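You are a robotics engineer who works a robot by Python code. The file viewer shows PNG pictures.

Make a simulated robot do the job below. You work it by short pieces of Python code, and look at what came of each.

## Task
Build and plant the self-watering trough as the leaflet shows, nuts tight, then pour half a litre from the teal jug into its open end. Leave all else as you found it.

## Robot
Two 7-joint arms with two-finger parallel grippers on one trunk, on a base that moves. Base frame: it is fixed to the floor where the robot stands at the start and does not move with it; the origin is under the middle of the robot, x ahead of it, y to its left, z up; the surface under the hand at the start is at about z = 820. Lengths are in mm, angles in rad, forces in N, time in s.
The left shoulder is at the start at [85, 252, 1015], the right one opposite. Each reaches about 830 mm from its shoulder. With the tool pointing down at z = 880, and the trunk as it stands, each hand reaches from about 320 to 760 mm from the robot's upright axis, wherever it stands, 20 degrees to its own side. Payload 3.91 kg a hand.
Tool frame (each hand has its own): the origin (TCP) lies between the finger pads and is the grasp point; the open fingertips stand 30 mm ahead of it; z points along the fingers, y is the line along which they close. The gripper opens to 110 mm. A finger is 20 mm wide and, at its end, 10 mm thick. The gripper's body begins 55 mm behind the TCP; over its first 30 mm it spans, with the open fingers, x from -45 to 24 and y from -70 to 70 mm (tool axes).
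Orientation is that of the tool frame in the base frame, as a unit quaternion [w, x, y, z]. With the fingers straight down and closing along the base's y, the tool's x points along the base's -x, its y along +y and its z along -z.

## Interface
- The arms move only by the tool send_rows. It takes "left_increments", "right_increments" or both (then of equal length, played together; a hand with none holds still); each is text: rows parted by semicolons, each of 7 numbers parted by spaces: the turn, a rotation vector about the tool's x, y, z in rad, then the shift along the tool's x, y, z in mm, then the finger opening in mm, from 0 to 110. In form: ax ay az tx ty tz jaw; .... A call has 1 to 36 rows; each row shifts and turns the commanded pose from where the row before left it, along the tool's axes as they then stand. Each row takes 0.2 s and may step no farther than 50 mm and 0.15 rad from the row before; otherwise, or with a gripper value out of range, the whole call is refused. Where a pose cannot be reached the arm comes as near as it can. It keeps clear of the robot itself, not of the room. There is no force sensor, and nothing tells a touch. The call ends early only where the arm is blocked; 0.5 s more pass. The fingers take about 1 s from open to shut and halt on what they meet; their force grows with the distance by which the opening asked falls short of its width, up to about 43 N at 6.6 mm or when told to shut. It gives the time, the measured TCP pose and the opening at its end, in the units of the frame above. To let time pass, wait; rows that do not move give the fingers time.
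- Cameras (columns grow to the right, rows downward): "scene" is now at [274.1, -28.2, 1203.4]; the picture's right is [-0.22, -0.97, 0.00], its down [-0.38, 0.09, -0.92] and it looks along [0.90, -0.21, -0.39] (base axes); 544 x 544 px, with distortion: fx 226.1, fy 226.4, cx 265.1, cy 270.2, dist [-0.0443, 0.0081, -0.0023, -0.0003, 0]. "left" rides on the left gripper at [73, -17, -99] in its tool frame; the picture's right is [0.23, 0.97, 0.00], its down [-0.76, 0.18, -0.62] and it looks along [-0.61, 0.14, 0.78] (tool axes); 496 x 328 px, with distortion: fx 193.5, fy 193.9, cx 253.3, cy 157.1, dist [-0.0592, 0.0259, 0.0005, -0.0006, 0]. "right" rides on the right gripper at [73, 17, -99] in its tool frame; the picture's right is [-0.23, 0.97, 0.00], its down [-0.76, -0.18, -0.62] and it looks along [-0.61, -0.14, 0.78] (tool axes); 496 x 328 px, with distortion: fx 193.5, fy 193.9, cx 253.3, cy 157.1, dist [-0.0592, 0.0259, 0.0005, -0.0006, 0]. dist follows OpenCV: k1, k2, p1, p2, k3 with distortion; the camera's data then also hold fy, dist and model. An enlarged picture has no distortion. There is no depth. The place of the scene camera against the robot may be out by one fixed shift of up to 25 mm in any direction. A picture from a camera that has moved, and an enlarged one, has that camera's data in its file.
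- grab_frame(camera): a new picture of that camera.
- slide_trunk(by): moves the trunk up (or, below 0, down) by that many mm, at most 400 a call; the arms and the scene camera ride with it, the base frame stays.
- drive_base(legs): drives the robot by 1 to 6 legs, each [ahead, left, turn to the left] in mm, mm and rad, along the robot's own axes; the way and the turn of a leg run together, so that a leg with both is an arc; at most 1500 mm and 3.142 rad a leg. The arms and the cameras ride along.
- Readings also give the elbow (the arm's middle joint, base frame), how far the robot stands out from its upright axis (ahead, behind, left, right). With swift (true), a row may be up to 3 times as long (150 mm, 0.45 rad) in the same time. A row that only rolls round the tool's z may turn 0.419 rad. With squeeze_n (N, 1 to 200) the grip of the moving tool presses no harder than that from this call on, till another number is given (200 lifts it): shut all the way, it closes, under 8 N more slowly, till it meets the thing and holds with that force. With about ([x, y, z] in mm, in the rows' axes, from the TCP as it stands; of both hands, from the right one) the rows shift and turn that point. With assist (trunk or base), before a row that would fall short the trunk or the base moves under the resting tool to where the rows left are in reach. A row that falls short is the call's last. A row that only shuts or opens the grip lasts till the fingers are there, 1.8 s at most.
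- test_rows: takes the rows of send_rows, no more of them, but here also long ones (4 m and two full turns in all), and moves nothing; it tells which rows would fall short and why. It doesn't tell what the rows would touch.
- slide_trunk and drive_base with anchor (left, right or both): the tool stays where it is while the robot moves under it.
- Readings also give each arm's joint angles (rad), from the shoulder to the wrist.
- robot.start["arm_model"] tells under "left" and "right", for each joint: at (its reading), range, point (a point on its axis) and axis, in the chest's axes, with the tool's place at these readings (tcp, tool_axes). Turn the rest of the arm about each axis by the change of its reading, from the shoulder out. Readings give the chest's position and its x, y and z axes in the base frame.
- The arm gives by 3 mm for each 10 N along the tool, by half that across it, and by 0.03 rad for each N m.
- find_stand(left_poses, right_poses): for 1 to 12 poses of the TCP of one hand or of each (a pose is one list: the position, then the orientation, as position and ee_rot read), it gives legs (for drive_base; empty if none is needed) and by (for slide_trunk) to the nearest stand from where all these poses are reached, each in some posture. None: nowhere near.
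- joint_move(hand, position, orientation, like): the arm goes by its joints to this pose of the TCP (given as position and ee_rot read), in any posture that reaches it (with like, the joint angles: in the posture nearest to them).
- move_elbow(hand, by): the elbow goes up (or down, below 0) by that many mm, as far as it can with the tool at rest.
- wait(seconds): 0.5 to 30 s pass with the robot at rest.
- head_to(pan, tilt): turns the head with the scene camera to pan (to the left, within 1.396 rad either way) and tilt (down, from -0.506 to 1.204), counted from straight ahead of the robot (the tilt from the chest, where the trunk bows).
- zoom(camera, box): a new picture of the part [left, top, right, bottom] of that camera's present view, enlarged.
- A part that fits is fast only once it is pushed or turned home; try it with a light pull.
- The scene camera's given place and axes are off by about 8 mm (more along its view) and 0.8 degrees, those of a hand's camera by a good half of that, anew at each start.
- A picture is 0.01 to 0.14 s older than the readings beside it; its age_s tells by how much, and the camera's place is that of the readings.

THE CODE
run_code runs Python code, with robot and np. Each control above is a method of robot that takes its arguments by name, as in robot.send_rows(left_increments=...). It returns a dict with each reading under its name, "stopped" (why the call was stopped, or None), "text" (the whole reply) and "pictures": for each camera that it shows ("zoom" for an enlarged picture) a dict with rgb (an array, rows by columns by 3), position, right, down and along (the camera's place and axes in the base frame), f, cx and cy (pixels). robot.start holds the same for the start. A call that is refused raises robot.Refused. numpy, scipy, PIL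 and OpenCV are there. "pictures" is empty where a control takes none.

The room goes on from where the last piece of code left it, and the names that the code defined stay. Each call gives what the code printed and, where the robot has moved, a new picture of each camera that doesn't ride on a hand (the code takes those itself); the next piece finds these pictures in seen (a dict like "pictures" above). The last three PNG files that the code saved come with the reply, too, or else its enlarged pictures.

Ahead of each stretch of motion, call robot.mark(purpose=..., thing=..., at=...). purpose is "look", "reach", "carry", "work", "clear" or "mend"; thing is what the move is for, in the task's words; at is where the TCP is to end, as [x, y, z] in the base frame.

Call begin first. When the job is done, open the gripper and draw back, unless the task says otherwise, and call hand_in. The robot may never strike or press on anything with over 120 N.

Request:
begin()

```text
The code runs in /workdir/runs/start0.
time_s: 0.0
left_position: [365.1, 32.0, 1113.5]
left_ee_rot: [0.001, 0.001, 1.0, 0.0]
left_opening: 109.9
left_joint angles: [2.59, 0.237, -1.098, 1.747, -1.028, 2.011, -1.412]
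left_elbow: [383.8, 303.5, 1158.1]
right_position: [374.0, -414.4, 1146.1]
right_ee_rot: [0.001, 0.0, 1.0, 0.0]
right_opening: 110.1
right_joint angles: [0.634, 2.185, 0.504, 1.731, 2.304, -1.894, 0.442]
right_elbow: [106.2, -514.6, 1218.6]
trunk travel left (down, up): [-275.0, 239.0]
robot x, y, heading: [-1.2, 0.3, 0.003]
stands out: [452.0, 319.0, 371.0, 594.0]
chest position: [67.7, -0.1, 1028.2]
chest axes: [[0.82, 0.0, -0.5723], [0.0, 1.0, 0.0], [0.5723, 0.0, 0.82]]
head pan, tilt: [-0.227, 0.396]
at 0 s; pictures: scene
```

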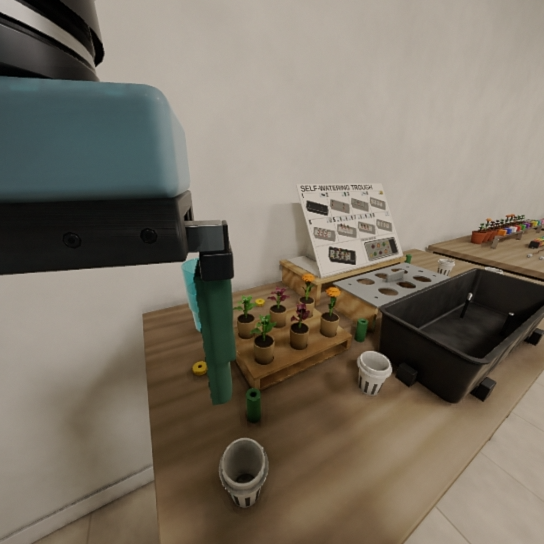

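```python
from PIL import Image
import json
print(robot.start.keys())
print({k:(v if k!='rgb' else v.shape) for k,v in robot.start['pictures']['scene'].items()})
print(json.dumps(robot.start['arm_model'],default=str)[:3000])
def save(p,name,s=1):
    im=Image.fromarray(p['rgb'])
    if s!=1: im=im.resize((int(im.width*s),int(im.height*s)),Image.LANCZOS)
    im.save(name)
z=robot.zoom(camera='scene',box=[290,170,410,290]); save(z['pictures']['zoom'],'z.png',1)
print({k:(v if k!='rgb' else v.shape) for k,v in z['pictures']['zoom'].items()})
l=robot.grab_frame(camera='left'); save(l['pictures']['left'],'l.png',2)
r=robot.grab_frame(camera='right'); save(r['pictures']['right'],'r.png',2)
```

```text
dict_keys(['stopped', 'text', 'time_s', 'left_position', 'left_ee_rot', 'left_opening', 'left_joint angles', 'left_elbow', 'right_position', 'right_ee_rot', 'right_opening', 'right_joint angles', 'right_elbow', 'trunk travel left (down, up)', 'robot x, y, heading', 'stands out', 'chest position', 'chest axes', 'head pan, tilt', 'pictures', 'arm_model'])
{'position': array([ 274.1,  -28.2, 1203.4]), 'right': array([-0.2246, -0.9745,  0.    ]), 'down': array([-0.3766,  0.0868, -0.9223]), 'along': array([ 0.8988, -0.2071, -0.3865]), 'f': 226.1, 'cx': 265.1, 'cy': 270.2, 'fy': 226.4, 'dist': array([-0.0443,  0.0081, -0.0023, -0.0003,  0.    ]), 'model': 'radial', 'age_s': 0.069, 'rgb': (544, 544, 3)}
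{"left": {"at": [2.58955, 0.23771, -1.09851, 1.7469, -1.02835, 2.00992, -1.41197], "range": [[-1.15192, 2.96706], [-0.40143, 2.56563], [-2.56563, 2.56563], [0.03491, 2.51327], [-2.86234, 2.86234], [-2.00713, 2.00713], [-3.00197, 3.00197]], "point": [[20.0, 182.0, 0.0], [20.0, 252.0, 0.0], [70.9, 275.5, 82.6], [181.3, 304.4, 287.9], [159.3, 219.0, 340.7], [83.6, 32.4, 396.2], [115.2, 32.4, 351.1]], "axis": [[0.0, -1.0, 0.0], [-0.8514, 0.0, 0.5245], [-0.5097, -0.2355, -0.8275], [0.8144, -0.4421, -0.3759], [0.3623, 0.8934, -0.2657], [0.8086, -0.1594, 0.5663], [-0.5736, 0.0004, 0.8191]], "slides": [false, false, false, false, false, false, false], "tcp": [192.6, 32.3, 240.5], "tool_axes": [[-0.8191, 0.0013, -0.5736], [0.0013, 1.0, 0.0004], [0.5736, -0.0004, -0.8191]]}, "right": {"at": [0.63268, 2.18498, 0.50423, 1.73172, 2.30453, -1.89298, 0.44192], "range": [[-1.15192, 2.96706], [-0.40143, 2.56563], [-2.56563, 2.56563], [0.03491, 2.51327], [-2.86234, 2.86234], [-2.00713, 2.00713], [-3.00197, 3.00197]], "point": [[20.0, -182.0, 0.0], [20.0, -252.0, 0.0], [-14.0, -333.6, 46.4], [-79.2, -515.6, 179.8], [-35.8, -498.6, 271.4], [73.0, -413.8, 428.2], [104.5, -413.8, 383.1]], "axis": [[0.0, -1.0, 0.0], [-0.8064, 0.0, -0.5913], [-0.3408, -0.8172, 0.4648], [-0.8127, 0.5046, 0.2913], [0.5211, 0.4059, 0.7508], [0.3506, -0.9038, 0.2452], [0.5732, 0.0, -0.8194]], "slides": [false, false, false, false, false, false, false], "tcp": [181.9, -413.8, 272.5], "tool_axes": [[-0.8194, -0.0002, -0.5732], [-0.0002, 1.0, -0.0001], [0.5732, 0.0, -0.8194]]}}
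{'position': array([ 274.1,  -28.2, 1203.4]), 'right': array([-0.2246, -0.9745,  0.    ]), 'down': array([-0.3766,  0.0868, -0.9223]), 'along': array([ 0.8988, -0.2071, -0.3865]), 'f': 996.2, 'cx': -110.1, 'cy': 452.1, 'age_s': 0.069, 'rgb': (544, 544, 3)}
at 0 s; pictures: z.png, l.png, r.png
```

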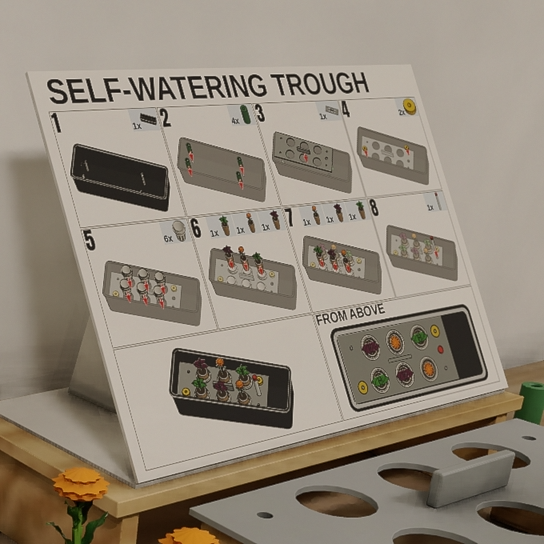

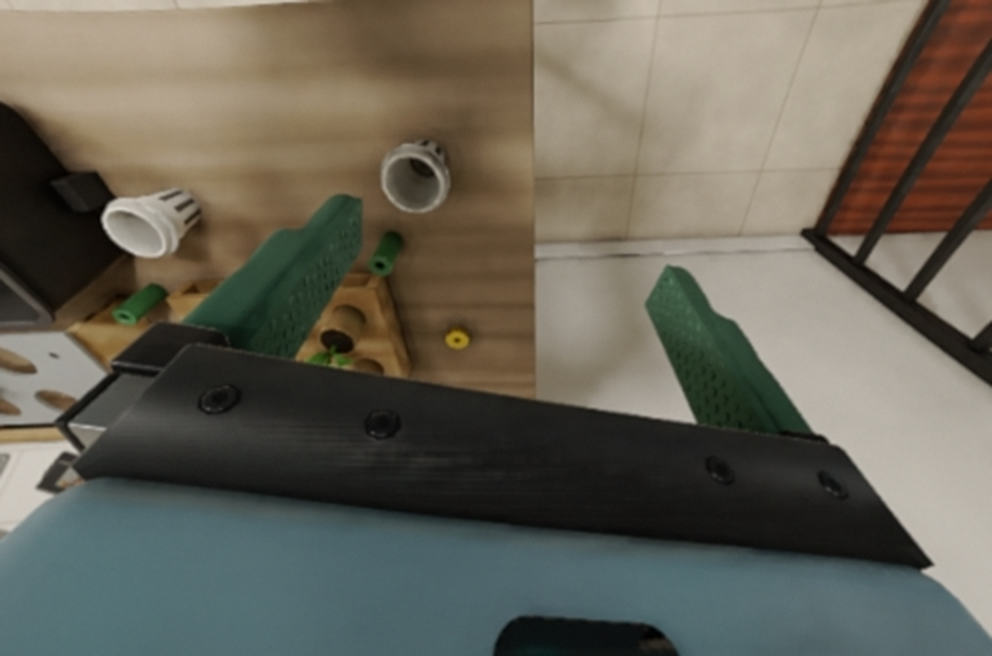

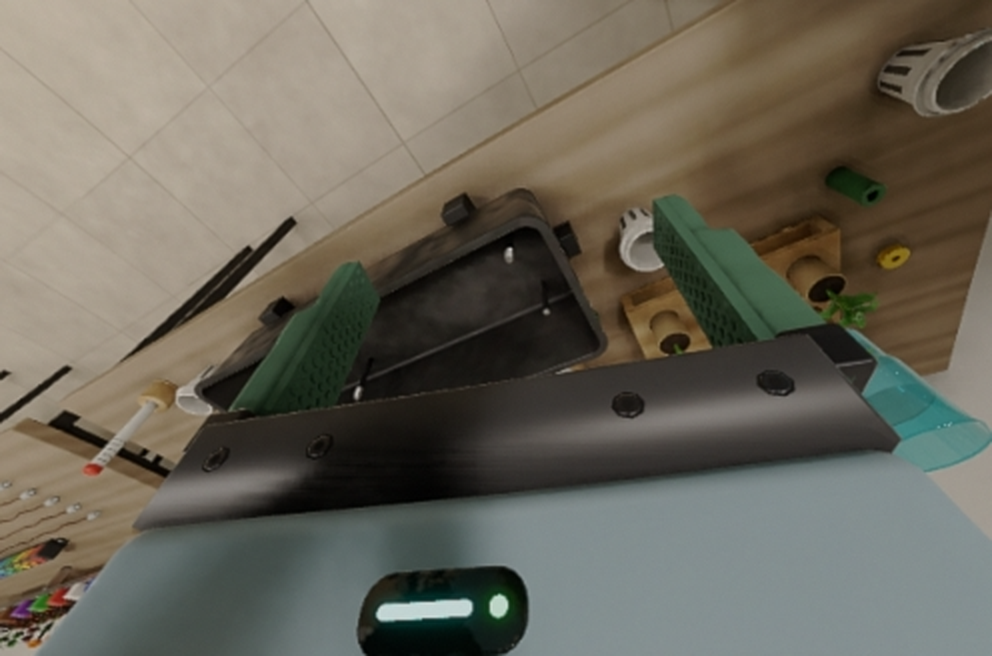

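```python
def zs(box,name,cam='scene',s=2):
    z=robot.zoom(camera=cam,box=box); save(z['pictures']['zoom'],name,s); return z['pictures']['zoom']
zs([298,184,352,238],'a.png')
zs([342,180,396,234],'b.png')
zs([352,222,406,276],'c.png')
```

```text
at 0 s; pictures: a.png, b.png, c.png
```

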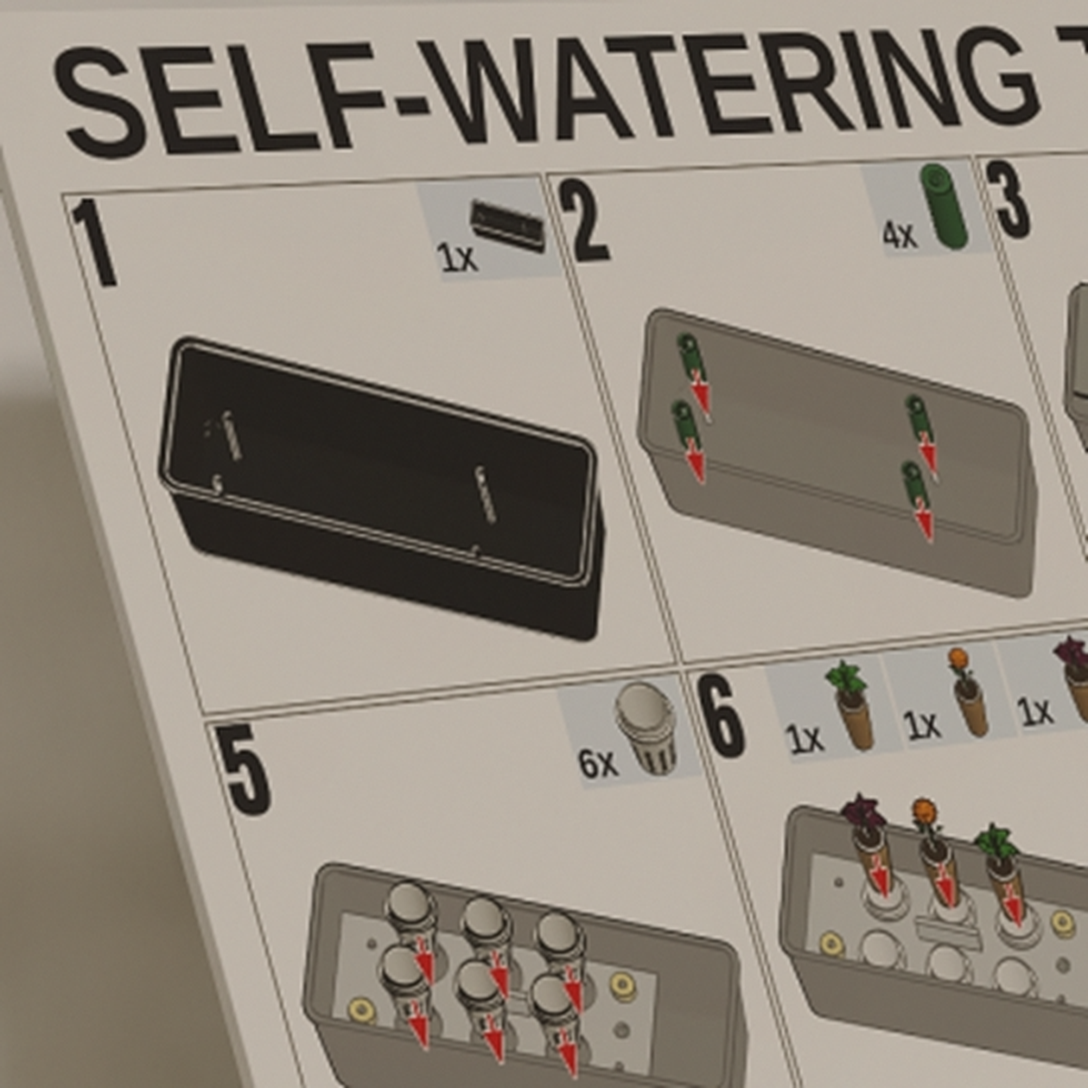

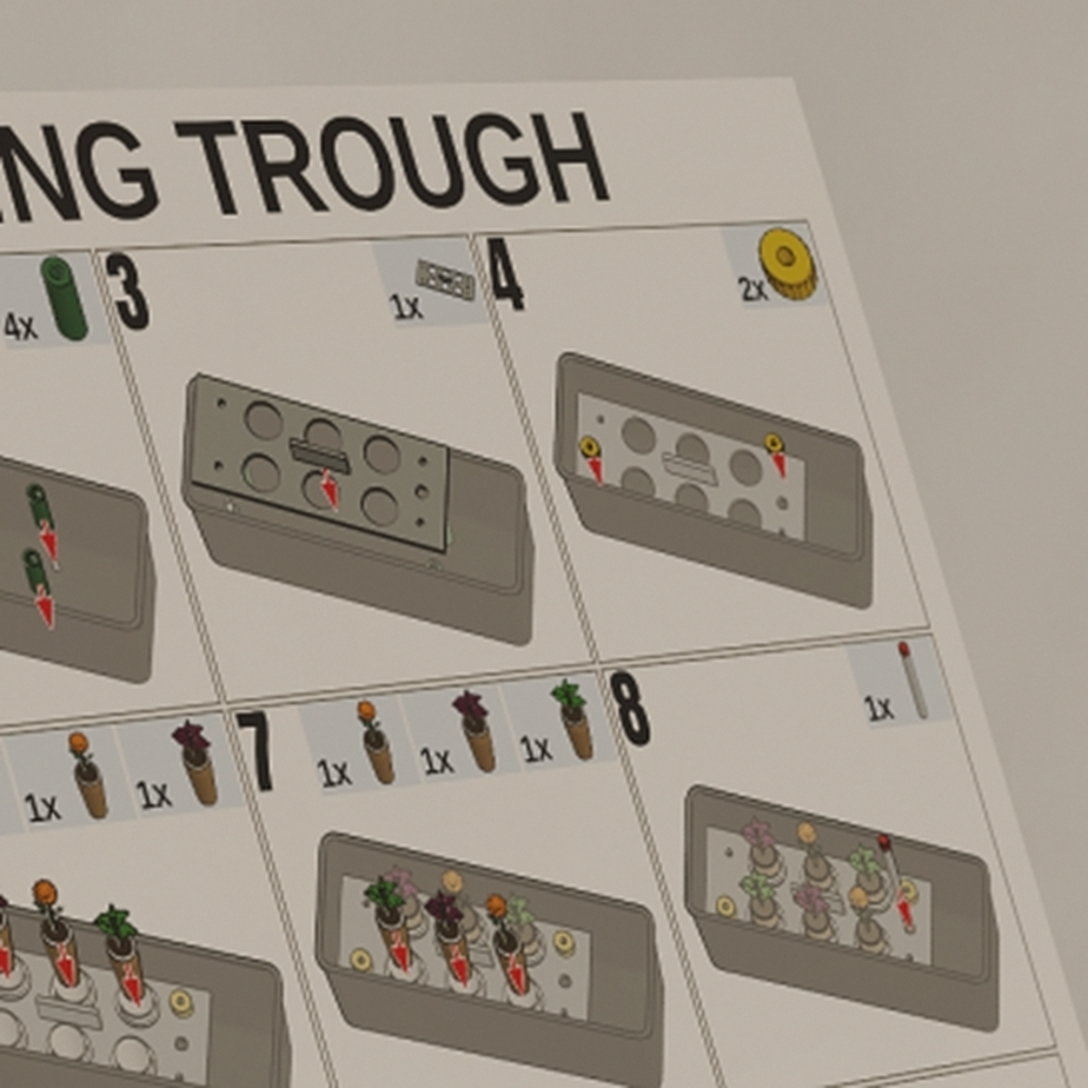

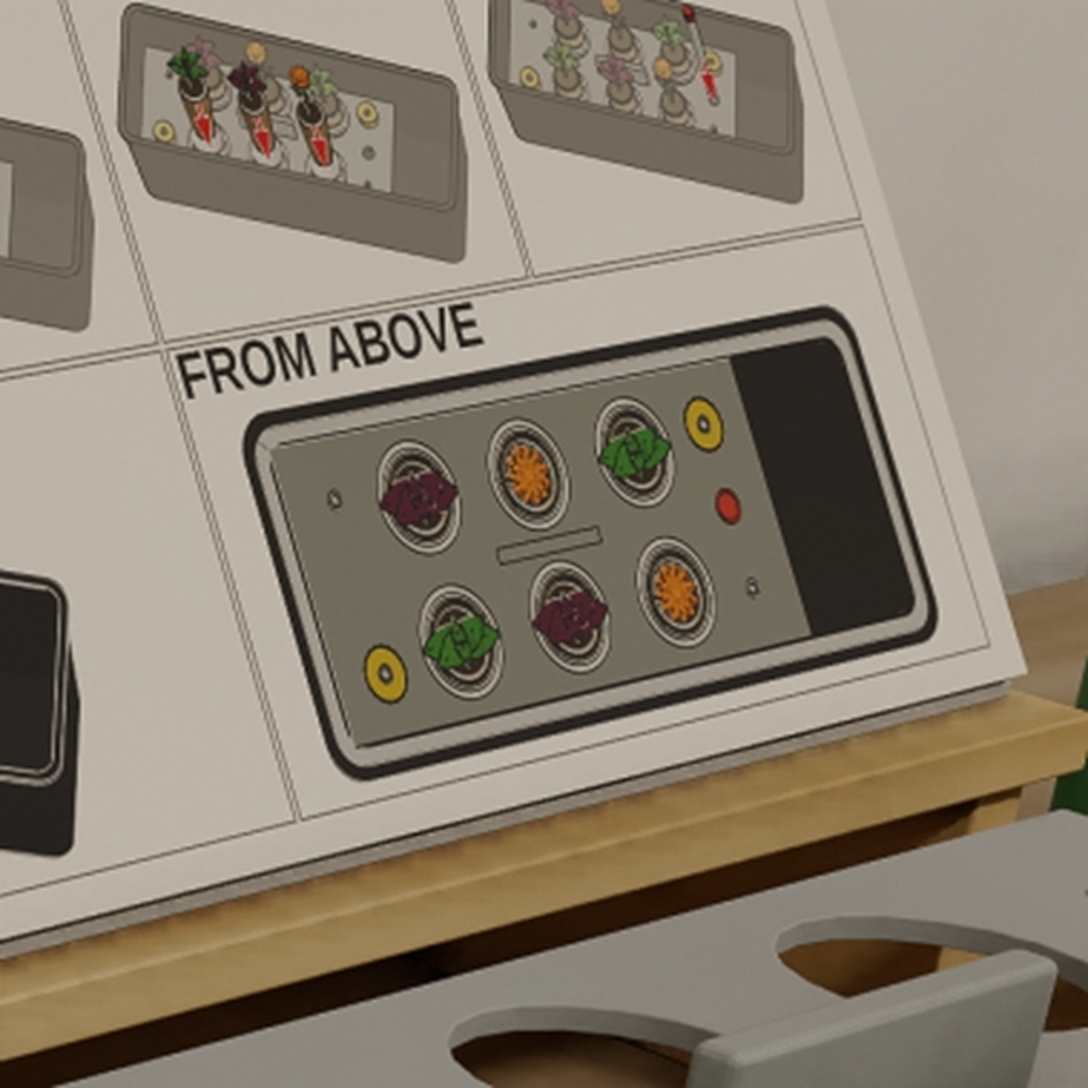

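```python
zs([310,225,364,279],'a.png')
zs([170,240,380,450],'b.png')
zs([330,200,544,414],'c.png')
```

```text
at 0 s; pictures: a.png, b.png, c.png
```

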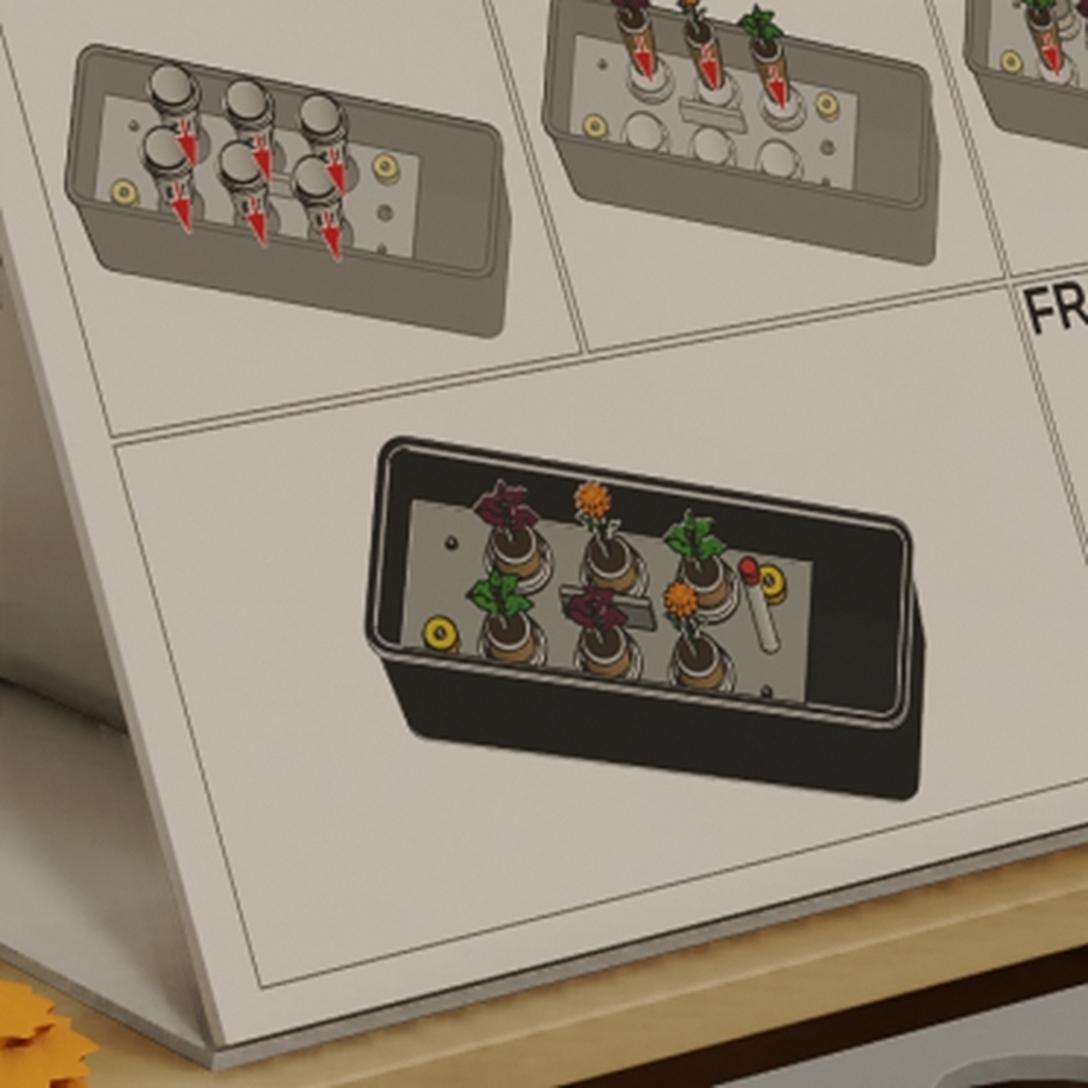

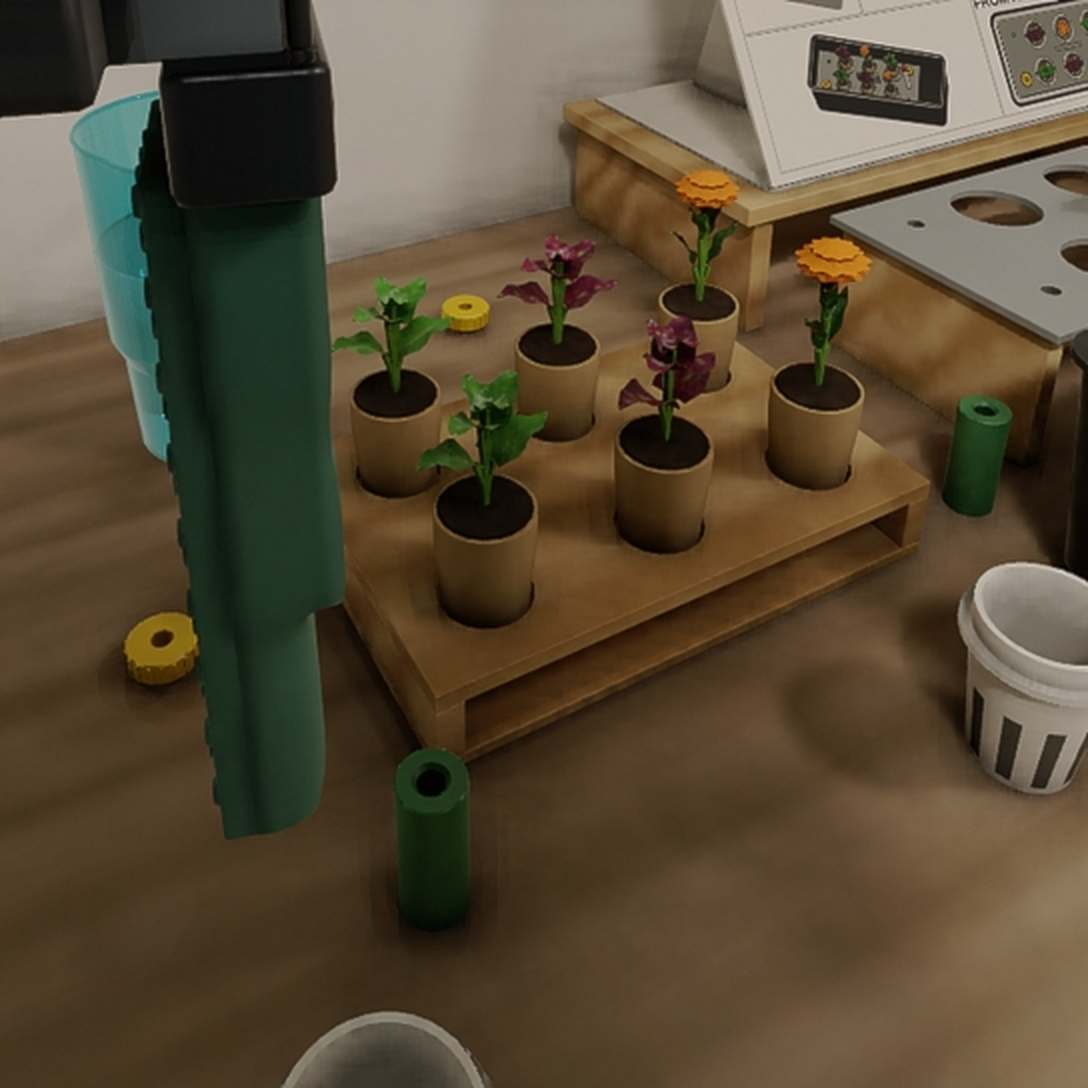

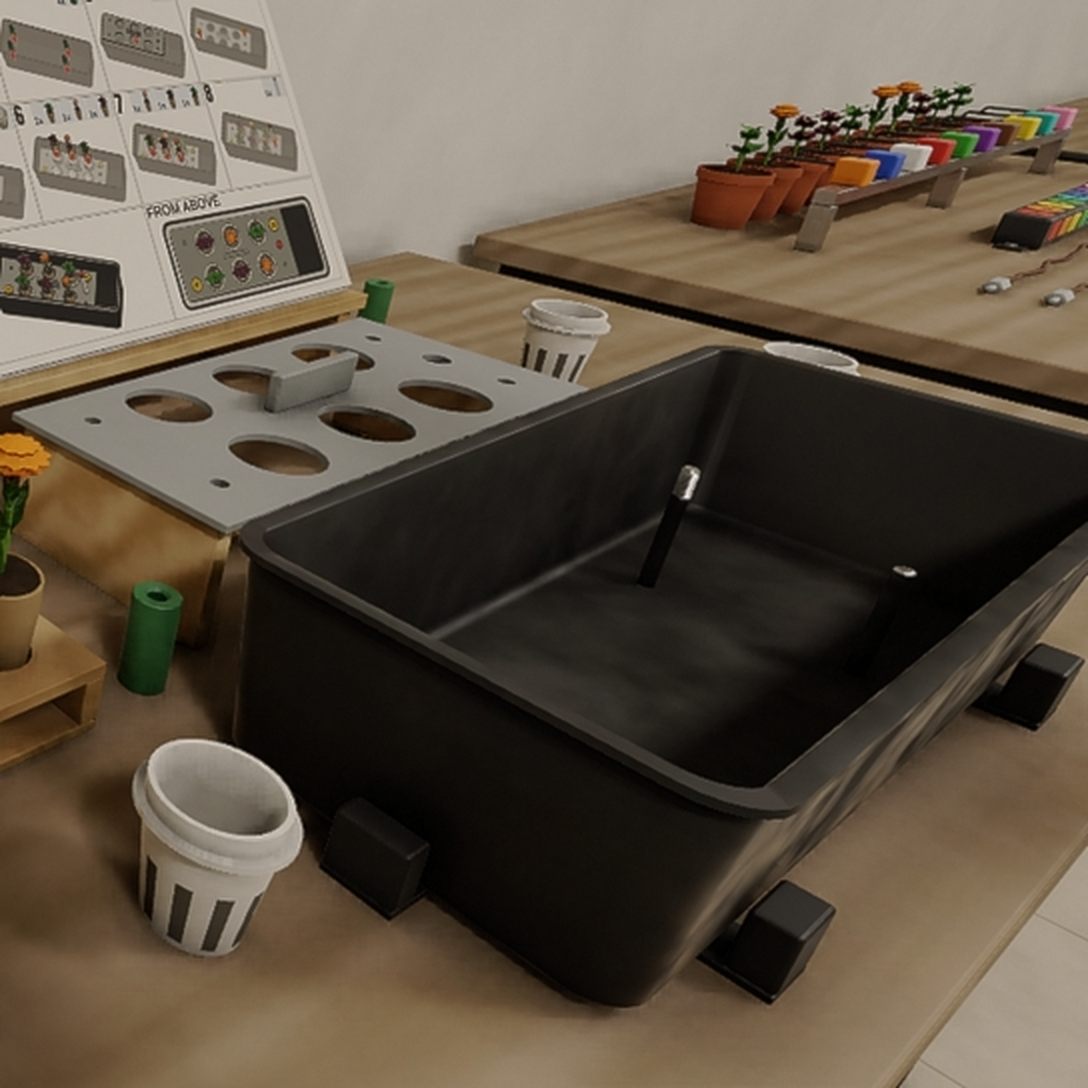

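```python
import cv2
from scipy.spatial.transform import Rotation as R
from scipy.optimize import least_squares
np.set_printoptions(precision=1,suppress=True,linewidth=160)
def Kd(p):
    K=np.array([[p['f'],0,p['cx']],[0,p.get('fy',p['f']),p['cy']],[0,0,1.]])
    d=np.array(p.get('dist',np.zeros(5)),float)
    return K,d
def Rc(p): return np.array([p['right'],p['down'],p['along']],float).T
def ray(p,u,v):
    K,d=Kd(p)
    x=cv2.undistortPointsIter(np.array([[[u,v]]],float),K,d,None,None,(3,100,1e-9))[0,0]
    r=Rc(p)@np.array([x[0],x[1],1.]); return np.array(p['position'],float),r/np.linalg.norm(r)
def bp(p,u,v,z):
    o,r=ray(p,u,v); return o+r*(z-o[2])/r[2]
def proj(p,X):
    X=np.atleast_2d(np.array(X,float)); K,d=Kd(p)
    Y=(X-np.array(p['position']))@Rc(p)
    return cv2.projectPoints(Y,np.zeros(3),np.zeros(3),K,d)[0][:,0]
def tri(obs):
    A=np.zeros((3,3));b=np.zeros(3)
    for p,u,v in obs:
        o,r=ray(p,u,v);M=np.eye(3)-np.outer(r,r);A+=M;b+=M@o
    X=np.linalg.solve(A,b)
    return X,[np.linalg.norm(np.cross(X-ray(p,u,v)[0],ray(p,u,v)[1])) for p,u,v in obs]
S0=robot.start['pictures']['scene'];L0=l['pictures']['left'];R0=r['pictures']['right']
print({k:(v if k!='rgb' else v.shape) for k,v in L0.items()})
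for n,(u,v) in dict(backleft=(143,313),leftedge=(160,543),front1=(404,543),front2=(543,374),tcorner=(453,402),backright=(413,249),cup=(244,497),sp=(254,418),cup2=(371,389)).items():
    print(n,bp(S0,u,v,820))
for n,(u,v) in dict(e1=(533,10),e2=(535,390),f1=(330,2),f2=(0,8)).items(): print(n,bp(L0,u/2,v/2,820))
for n,(u,v) in dict(f1=(730,2),f2=(420,178),f3=(130,355),f4=(0,425),c=(947,370)).items(): print(n,bp(R0,u/2,v/2,820))
print(tri([(S0,200,367),(L0,457/2,339/2),(R0,894/2,257/2)]))
print(tri([(S0,253,393),(L0,381/2,267/2),(R0,873/2,194/2)]))
```

```text
{'position': array([ 289.7,   15.6, 1212.2]), 'right': array([-0.2,  1. , -0. ]), 'down': array([0.8, 0.2, 0.6]), 'along': array([ 0.6,  0.1, -0.8]), 'f': 193.5, 'cx': 253.3, 'cy': 157.1, 'fy': 193.9, 'dist': array([-0.1,  0. ,  0. , -0. ,  0. ]), 'model': 'radial', 'age_s': 0.09, 'rgb': (328, 496, 3)}
backleft [919.2 205.3 820. ]
leftedge [402.   65.9 820. ]
front1 [ 338.4 -206.8  820. ]
front2 [ 465.9 -684.2  820. ]
tcorner [ 465.2 -432.   820. ]
backright [ 1278.5 -1135.3   820. ]
cup [422.6 -34.2 820. ]
sp [525.9 -66.6 820. ]
cup2 [ 529.4 -300.8  820. ]
e1 [283.2  35.4 820. ]
e2 [731.2 161.7 820. ]
f1 [ 314.3 -125.3  820. ]
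f2 [ 383.1 -376.5  820. ]
f1 [ 336.4 -204.8  820. ]
f2 [ 422.4 -523.7  820. ]
f3 [  575.7 -1074.7   820. ]
f4 [  672.8 -1451.2   820. ]
c [910.3 206.7 820. ]
(array([646. ,  27. , 831.6]), [np.float64(4.803533428636407), np.float64(3.0886390023739487), np.float64(2.0260090676545497)])
(array([525.8, -65.8, 873.7]), [np.float64(5.837971374347619), np.float64(3.2110268155413078), np.float64(2.9809459268127037)])
at 0 s; pictures: none, as the robot has not moved
```

```python
TH=np.radians(15.1)
U=np.array([np.cos(TH),np.sin(TH),0]);W=np.array([-np.sin(TH),np.cos(TH),0]);Z=np.array([0,0,1.])
def T(X): X=np.array(X,float); return np.stack([X@U,X@W,X[...,2]],-1)
def B(u,w,z): return U*u+W*w+Z*z
for n,(u,v) in dict(foot=(293,218),foot2=(248,248),f3=(68,368)).items(): print(n,T(bp(R0,u/2,v/2,20)))
zs([0,80,248,328],'a.png','right')
zs([100,0,400,200],'b.png','left')
zs([248,40,496,288],'c.png','right')
```

```text
foot [  330.5 -1370.1    20. ]
foot2 [  333.4 -1606.2    20. ]
f3 [  355.6 -2895.7    20. ]
at 0 s; pictures: a.png, b.png, c.png
```

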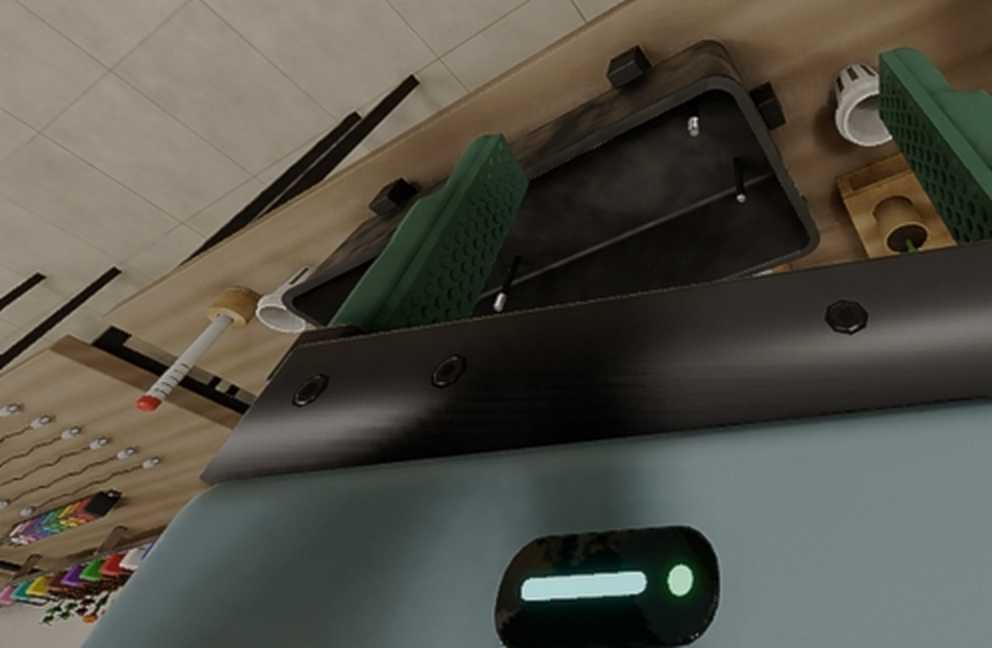

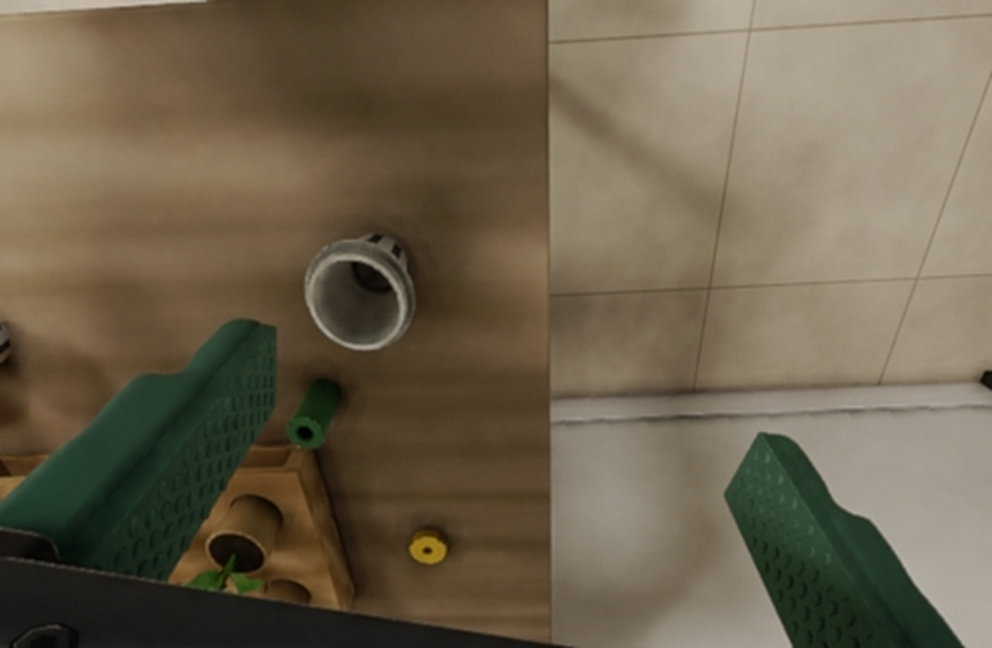

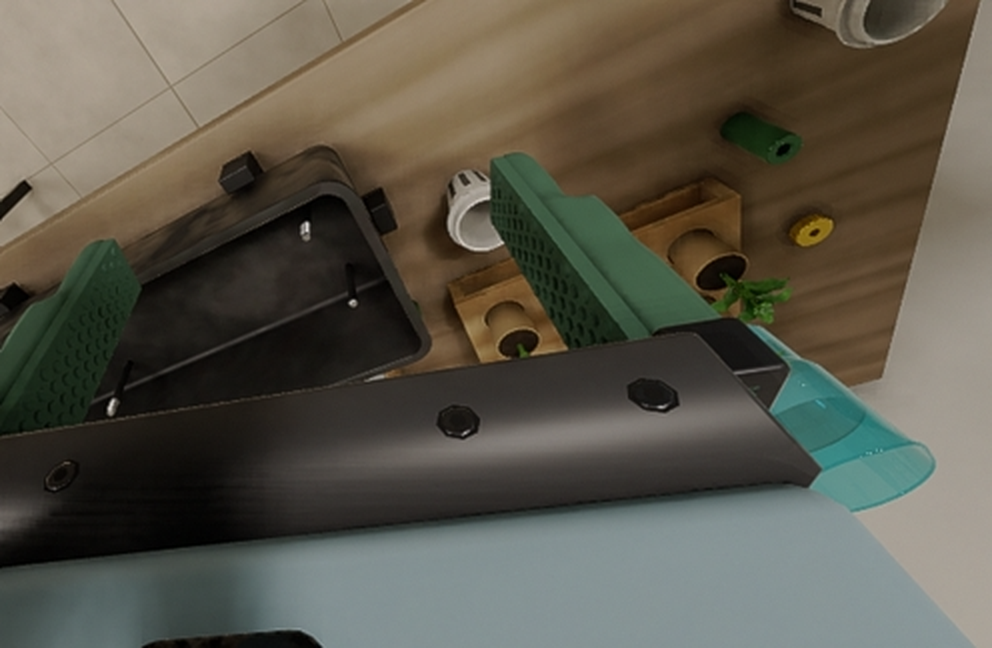

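```python
import time, pickle, os
print(os.cpu_count())
VIEWS={}
def hires(cam,name,box=None,tile=136,scale=4,st=None):
    """undistorted mosaic of zooms; returns a pinhole picture dict"""
    Wd,Ht=(544,544) if cam=='scene' else (496,328)
    if box is None: box=[0,0,Wd,Ht]
    tw=tile; th=tile if cam=='scene' else tile*328/496
    nx=max(1,int(np.ceil((box[2]-box[0]-tw)/(tw*0.85)))+1); ny=max(1,int(np.ceil((box[3]-box[1]-th)/(th*0.85)))+1)
    xs=np.linspace(box[0],max(box[0],box[2]-tw),nx); ys=np.linspace(box[1],max(box[1],box[3]-th),ny)
    tiles=[]
    for y in ys:
        for x in xs:
            x=min(x,Wd-tw);y=min(y,Ht-th)
            rr=robot.zoom(camera=cam,box=[int(x),int(y),int(x+tw),int(y+th)])
            tiles.append(rr['pictures']['zoom'])
    f=(226.1 if cam=='scene' else 193.5)*scale
    ext=np.array([[(-0.5-t['cx'])/t['f'],(-0.5-t['cy'])/t['f'],(t['rgb'].shape[1]-0.5-t['cx'])/t['f'],(t['rgb'].shape[0]-0.5-t['cy'])/t['f']] for t in tiles])
    x0,y0,x1,y1=ext[:,0].min(),ext[:,1].min(),ext[:,2].max(),ext[:,3].max()
    w_,h_=int((x1-x0)*f),int((y1-y0)*f);cx,cy=-x0*f,-y0*f
    acc=np.zeros((h_,w_,3),np.float32);ws=np.zeros((h_,w_),np.float32)
    for t in tiles:
        s=f/t['f'];M=np.array([[s,0,cx-s*t['cx']],[0,s,cy-s*t['cy']]])
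        hh,ww=t['rgb'].shape[:2]
        wg=np.outer(np.minimum(np.arange(hh),np.arange(hh)[::-1]),np.minimum(np.arange(ww),np.arange(ww)[::-1])).astype(np.float32)+1e-3
        wg=cv2.warpAffine(wg,M,(w_,h_));im=cv2.warpAffine(t['rgb'].astype(np.float32),M,(w_,h_),flags=cv2.INTER_CUBIC,borderMode=cv2.BORDER_REPLICATE)
        acc+=im*wg[...,None];ws+=wg
    t=tiles[0]
    p=dict(rgb=np.clip(acc/np.maximum(ws,1e-6)[...,None],0,255).astype(np.uint8),f=f,cx=cx,cy=cy,position=t['position'],right=t['right'],down=t['down'],along=t['along'],cam=cam,name=name,st={k:v for k,v in rr.items() if k not in('pictures','text')})
    VIEWS[name]=p
    return p
t0=time.time()
p=hires('scene','s0',box=[130,170,544,544]);print(time.time()-t0,p['rgb'].shape,p['st'])
p=hires('left','l0',box=[0,0,300,220],tile=124);print(time.time()-t0,p['rgb'].shape)
p=hires('right','r0',box=[0,0,496,260],tile=124);print(time.time()-t0,p['rgb'].shape)
save(VIEWS['s0'],'a.png',0.7);save(VIEWS['r0'],'b.png',0.6)
```

```text
2
19.782878637313843 (1609, 1787, 3) {'stopped': None, '3.59 times; it has an f, cx and cy of its own': ''}
25.799200534820557 (908, 1244, 3)
39.21839690208435 (1075, 2047, 3)
at 0 s; pictures: a.png, b.png
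```

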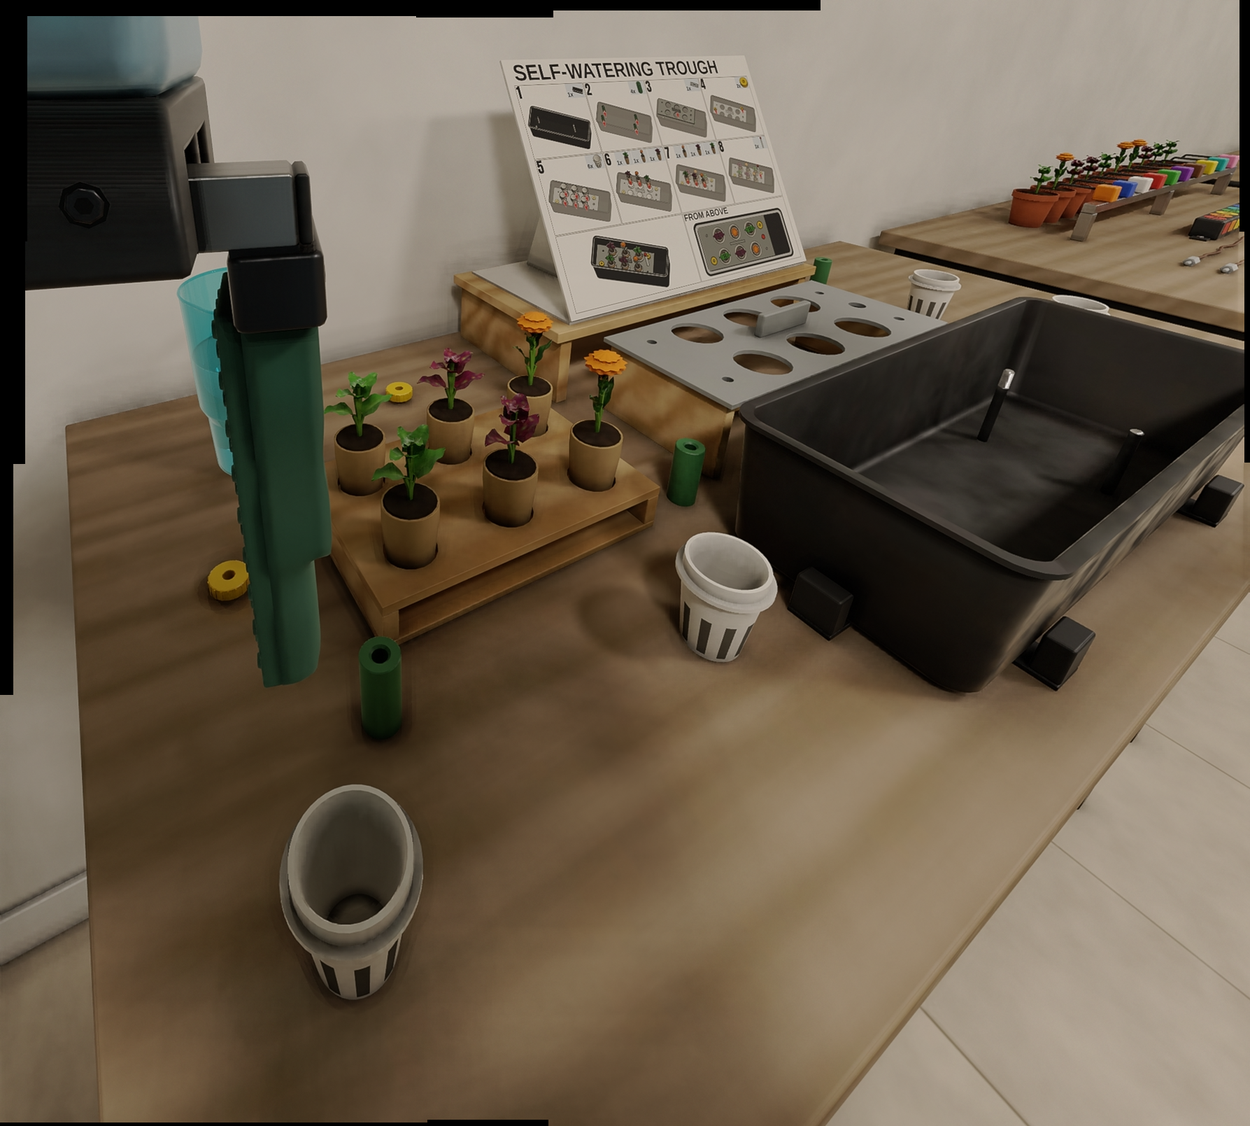

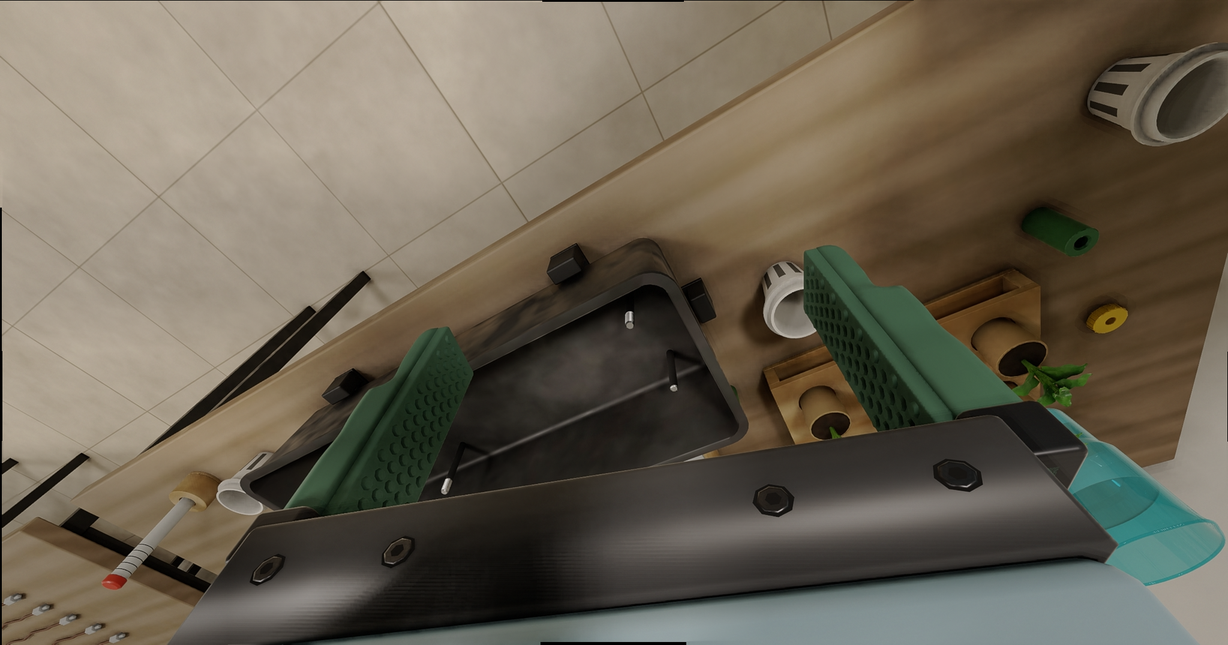

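```python
ST=robot.start
def upd(r,show=True):
    global ST
    ST=r
    if show: stat()
    return r
def stat():
    r=ST
    x,y,h=r['robot x, y, heading']
    print('t',r['time_s'],'stop',r['stopped'],'base',T([x,y,0])[:2],'%.4f'%(h-TH),'trunk',r['trunk travel left (down, up)'],'chest',T(r['chest position']))
    for s in('left','right'):
        print(' ',s,T(r[s+'_position']),r[s+'_ee_rot'],r[s+'_opening'],r[s+'_joint angles'],'elb',T(r[s+'_elbow']))
robot.mark(purpose='reach',thing='trough (stand in front of it)',at=list(B(310,-800,1113)))
r=upd(robot.drive_base(legs=[[-45,-60,0.261],[0,-680,0]]))
print(r['text'])
robot.mark(purpose='look',thing='trough and parts',at=r['left_position'])
r=upd(robot.head_to(pan=-0.35,tilt=0.75))
```

```text
t 7.2 stop None base [ -48.8 -721.6] 0.0075 trunk [-275.0, 239.0] chest [  16.9 -720.4 1027.2]
  left [ 314.  -685.5 1114.3] [0.0, -0.134, 0.991, 0.001] 109.9 [2.59, 0.237, -1.098, 1.747, -1.028, 2.011, -1.412] elb [ 331.8 -415.7 1158.4]
  right [  325.8 -1131.8  1146.5] [0.001, -0.135, 0.991, 0.0] 110.1 [0.634, 2.185, 0.504, 1.731, 2.304, -1.894, 0.442] elb [   59.6 -1235.4  1220.5]
time_s: 7.2
left_position: [481.7, -580.0, 1114.3]
left_ee_rot: [0.0, -0.134, 0.991, 0.001]
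left_opening: 109.9
left_joint angles: [2.59, 0.237, -1.098, 1.747, -1.028, 2.011, -1.412]
left_elbow: [428.6, -314.9, 1158.4]
right_position: [609.4, -1007.8, 1146.5]
right_ee_rot: [0.001, -0.135, 0.991, 0.0]
right_opening: 110.1
right_joint angles: [0.634, 2.185, 0.504, 1.731, 2.304, -1.894, 0.442]
right_elbow: [379.4, -1177.2, 1220.5]
trunk travel left (down, up): [-275.0, 239.0]
robot x, y, heading: [140.9, -709.4, 0.271]
stands out: [452.0, 319.0, 371.0, 594.0]
chest position: [204.0, -691.1, 1027.2]
chest axes: [[0.7905, 0.2182, -0.5723], [-0.2664, 0.9639, -0.0004], [0.5515, 0.1528, 0.82]]
head pan, tilt: [-0.227, 0.396]
t 8.3 stop None base [ -48.7 -721.7] 0.0055 trunk [-275.0, 239.0] chest [  17.  -720.9 1027.2]
  left [ 313.  -686.4 1113.8] [0.0, -0.134, 0.991, 0.001] 109.9 [2.59, 0.237, -1.098, 1.747, -1.028, 2.011, -1.412] elb [ 331.8 -415.7 1158.4]
  right [  326.6 -1131.8  1146.3] [0.001, -0.135, 0.991, 0.0] 110.1 [0.634, 2.185, 0.504, 1.731, 2.304, -1.894, 0.442] elb [   59.6 -1235.4  1220.5]
at 8 s; pictures: scene
```

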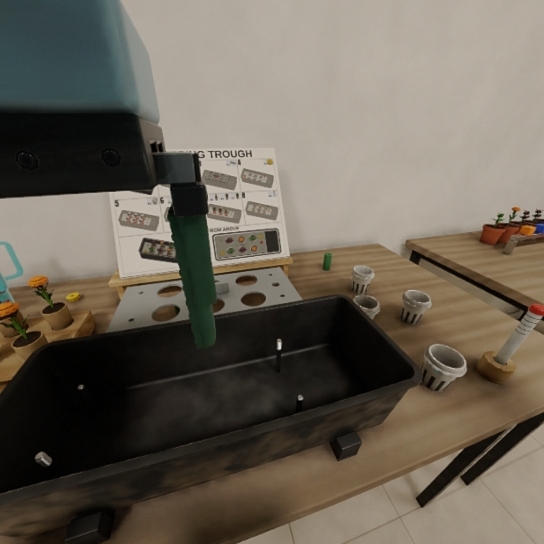

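```python
print(r['text']);print({k:(v if k!='rgb' else v.shape) for k,v in seen['scene'].items()})
np.set_printoptions(precision=3)
print(seen['scene']['along'],seen['scene']['right'])
np.set_printoptions(precision=1)
l=robot.grab_frame(camera='left'); save(l['pictures']['left'],'l.png',2)
r_=robot.grab_frame(camera='right'); save(r_['pictures']['right'],'r.png',2)
```

```text
time_s: 8.3
left_position: [481.0, -581.2, 1113.8]
left_ee_rot: [0.0, -0.134, 0.991, 0.001]
left_opening: 109.9
left_joint angles: [2.59, 0.237, -1.098, 1.747, -1.028, 2.011, -1.412]
left_elbow: [428.6, -314.9, 1158.4]
right_position: [610.2, -1007.6, 1146.3]
right_ee_rot: [0.001, -0.135, 0.991, 0.0]
right_opening: 110.1
right_joint angles: [0.634, 2.185, 0.504, 1.731, 2.304, -1.894, 0.442]
right_elbow: [379.4, -1177.2, 1220.5]
trunk travel left (down, up): [-275.0, 239.0]
robot x, y, heading: [141.0, -709.5, 0.269]
stands out: [452.0, 319.0, 371.0, 594.0]
chest position: [204.2, -691.6, 1027.2]
chest axes: [[0.7904, 0.2184, -0.5723], [-0.2664, 0.9639, 0.0], [0.5516, 0.1524, 0.82]]
head pan, tilt: [-0.267, 0.515]
cut short: leg 1
{'position': array([ 406.9, -668.3, 1188.9]), 'right': array([ 0., -1.,  0.]), 'down': array([-0.5, -0. , -0.9]), 'along': array([ 0.9,  0. , -0.5]), 'f': 226.1, 'cx': 265.1, 'cy': 270.2, 'fy': 226.4, 'dist': array([-0.,  0., -0., -0.,  0.]), 'model': 'radial', 'age_s': 0.087, 'rgb': (544, 544, 3)}
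[ 0.871  0.002 -0.492] [ 0.003 -1.     0.   ]
at 8 s; pictures: l.png, r.png
```

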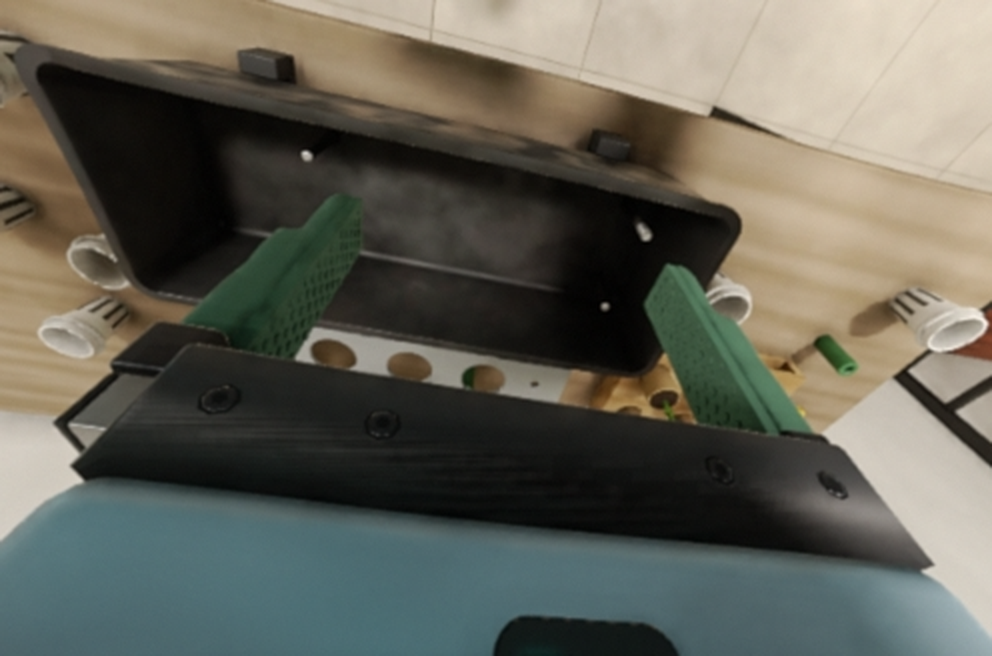

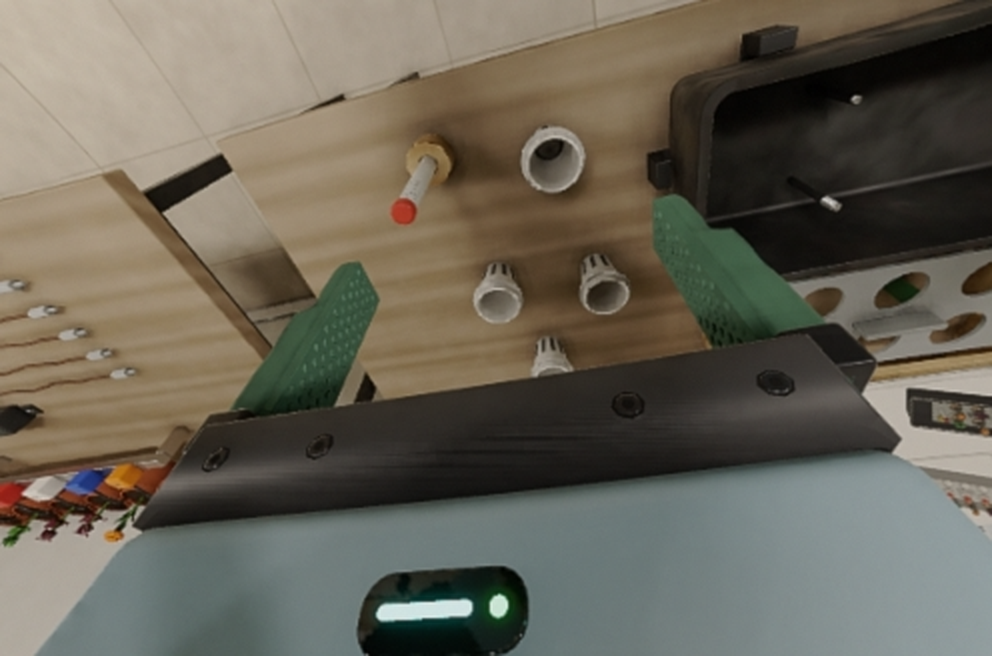

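```python
def hi(cam,name,box=None,tile=None,scale=4):
    p=hires(cam,name,box,tile or (136 if cam=='scene' else 124),scale)
    p['st']={k:v for k,v in ST.items() if k not in('pictures','text','arm_model')}
    return p
for n in('s0','l0','r0'): VIEWS[n]['st']={k:v for k,v in robot.start.items() if k not in('pictures','text','arm_model')}
save(hi('scene','s1',[0,140,544,544]),'a.png',0.6)
save(hi('left','l1',[0,0,496,230]),'b.png',0.7)
save(hi('right','r1',[100,0,496,230]),'c.png',0.8)
```

```text
at 8 s; pictures: a.png, b.png, c.png
```

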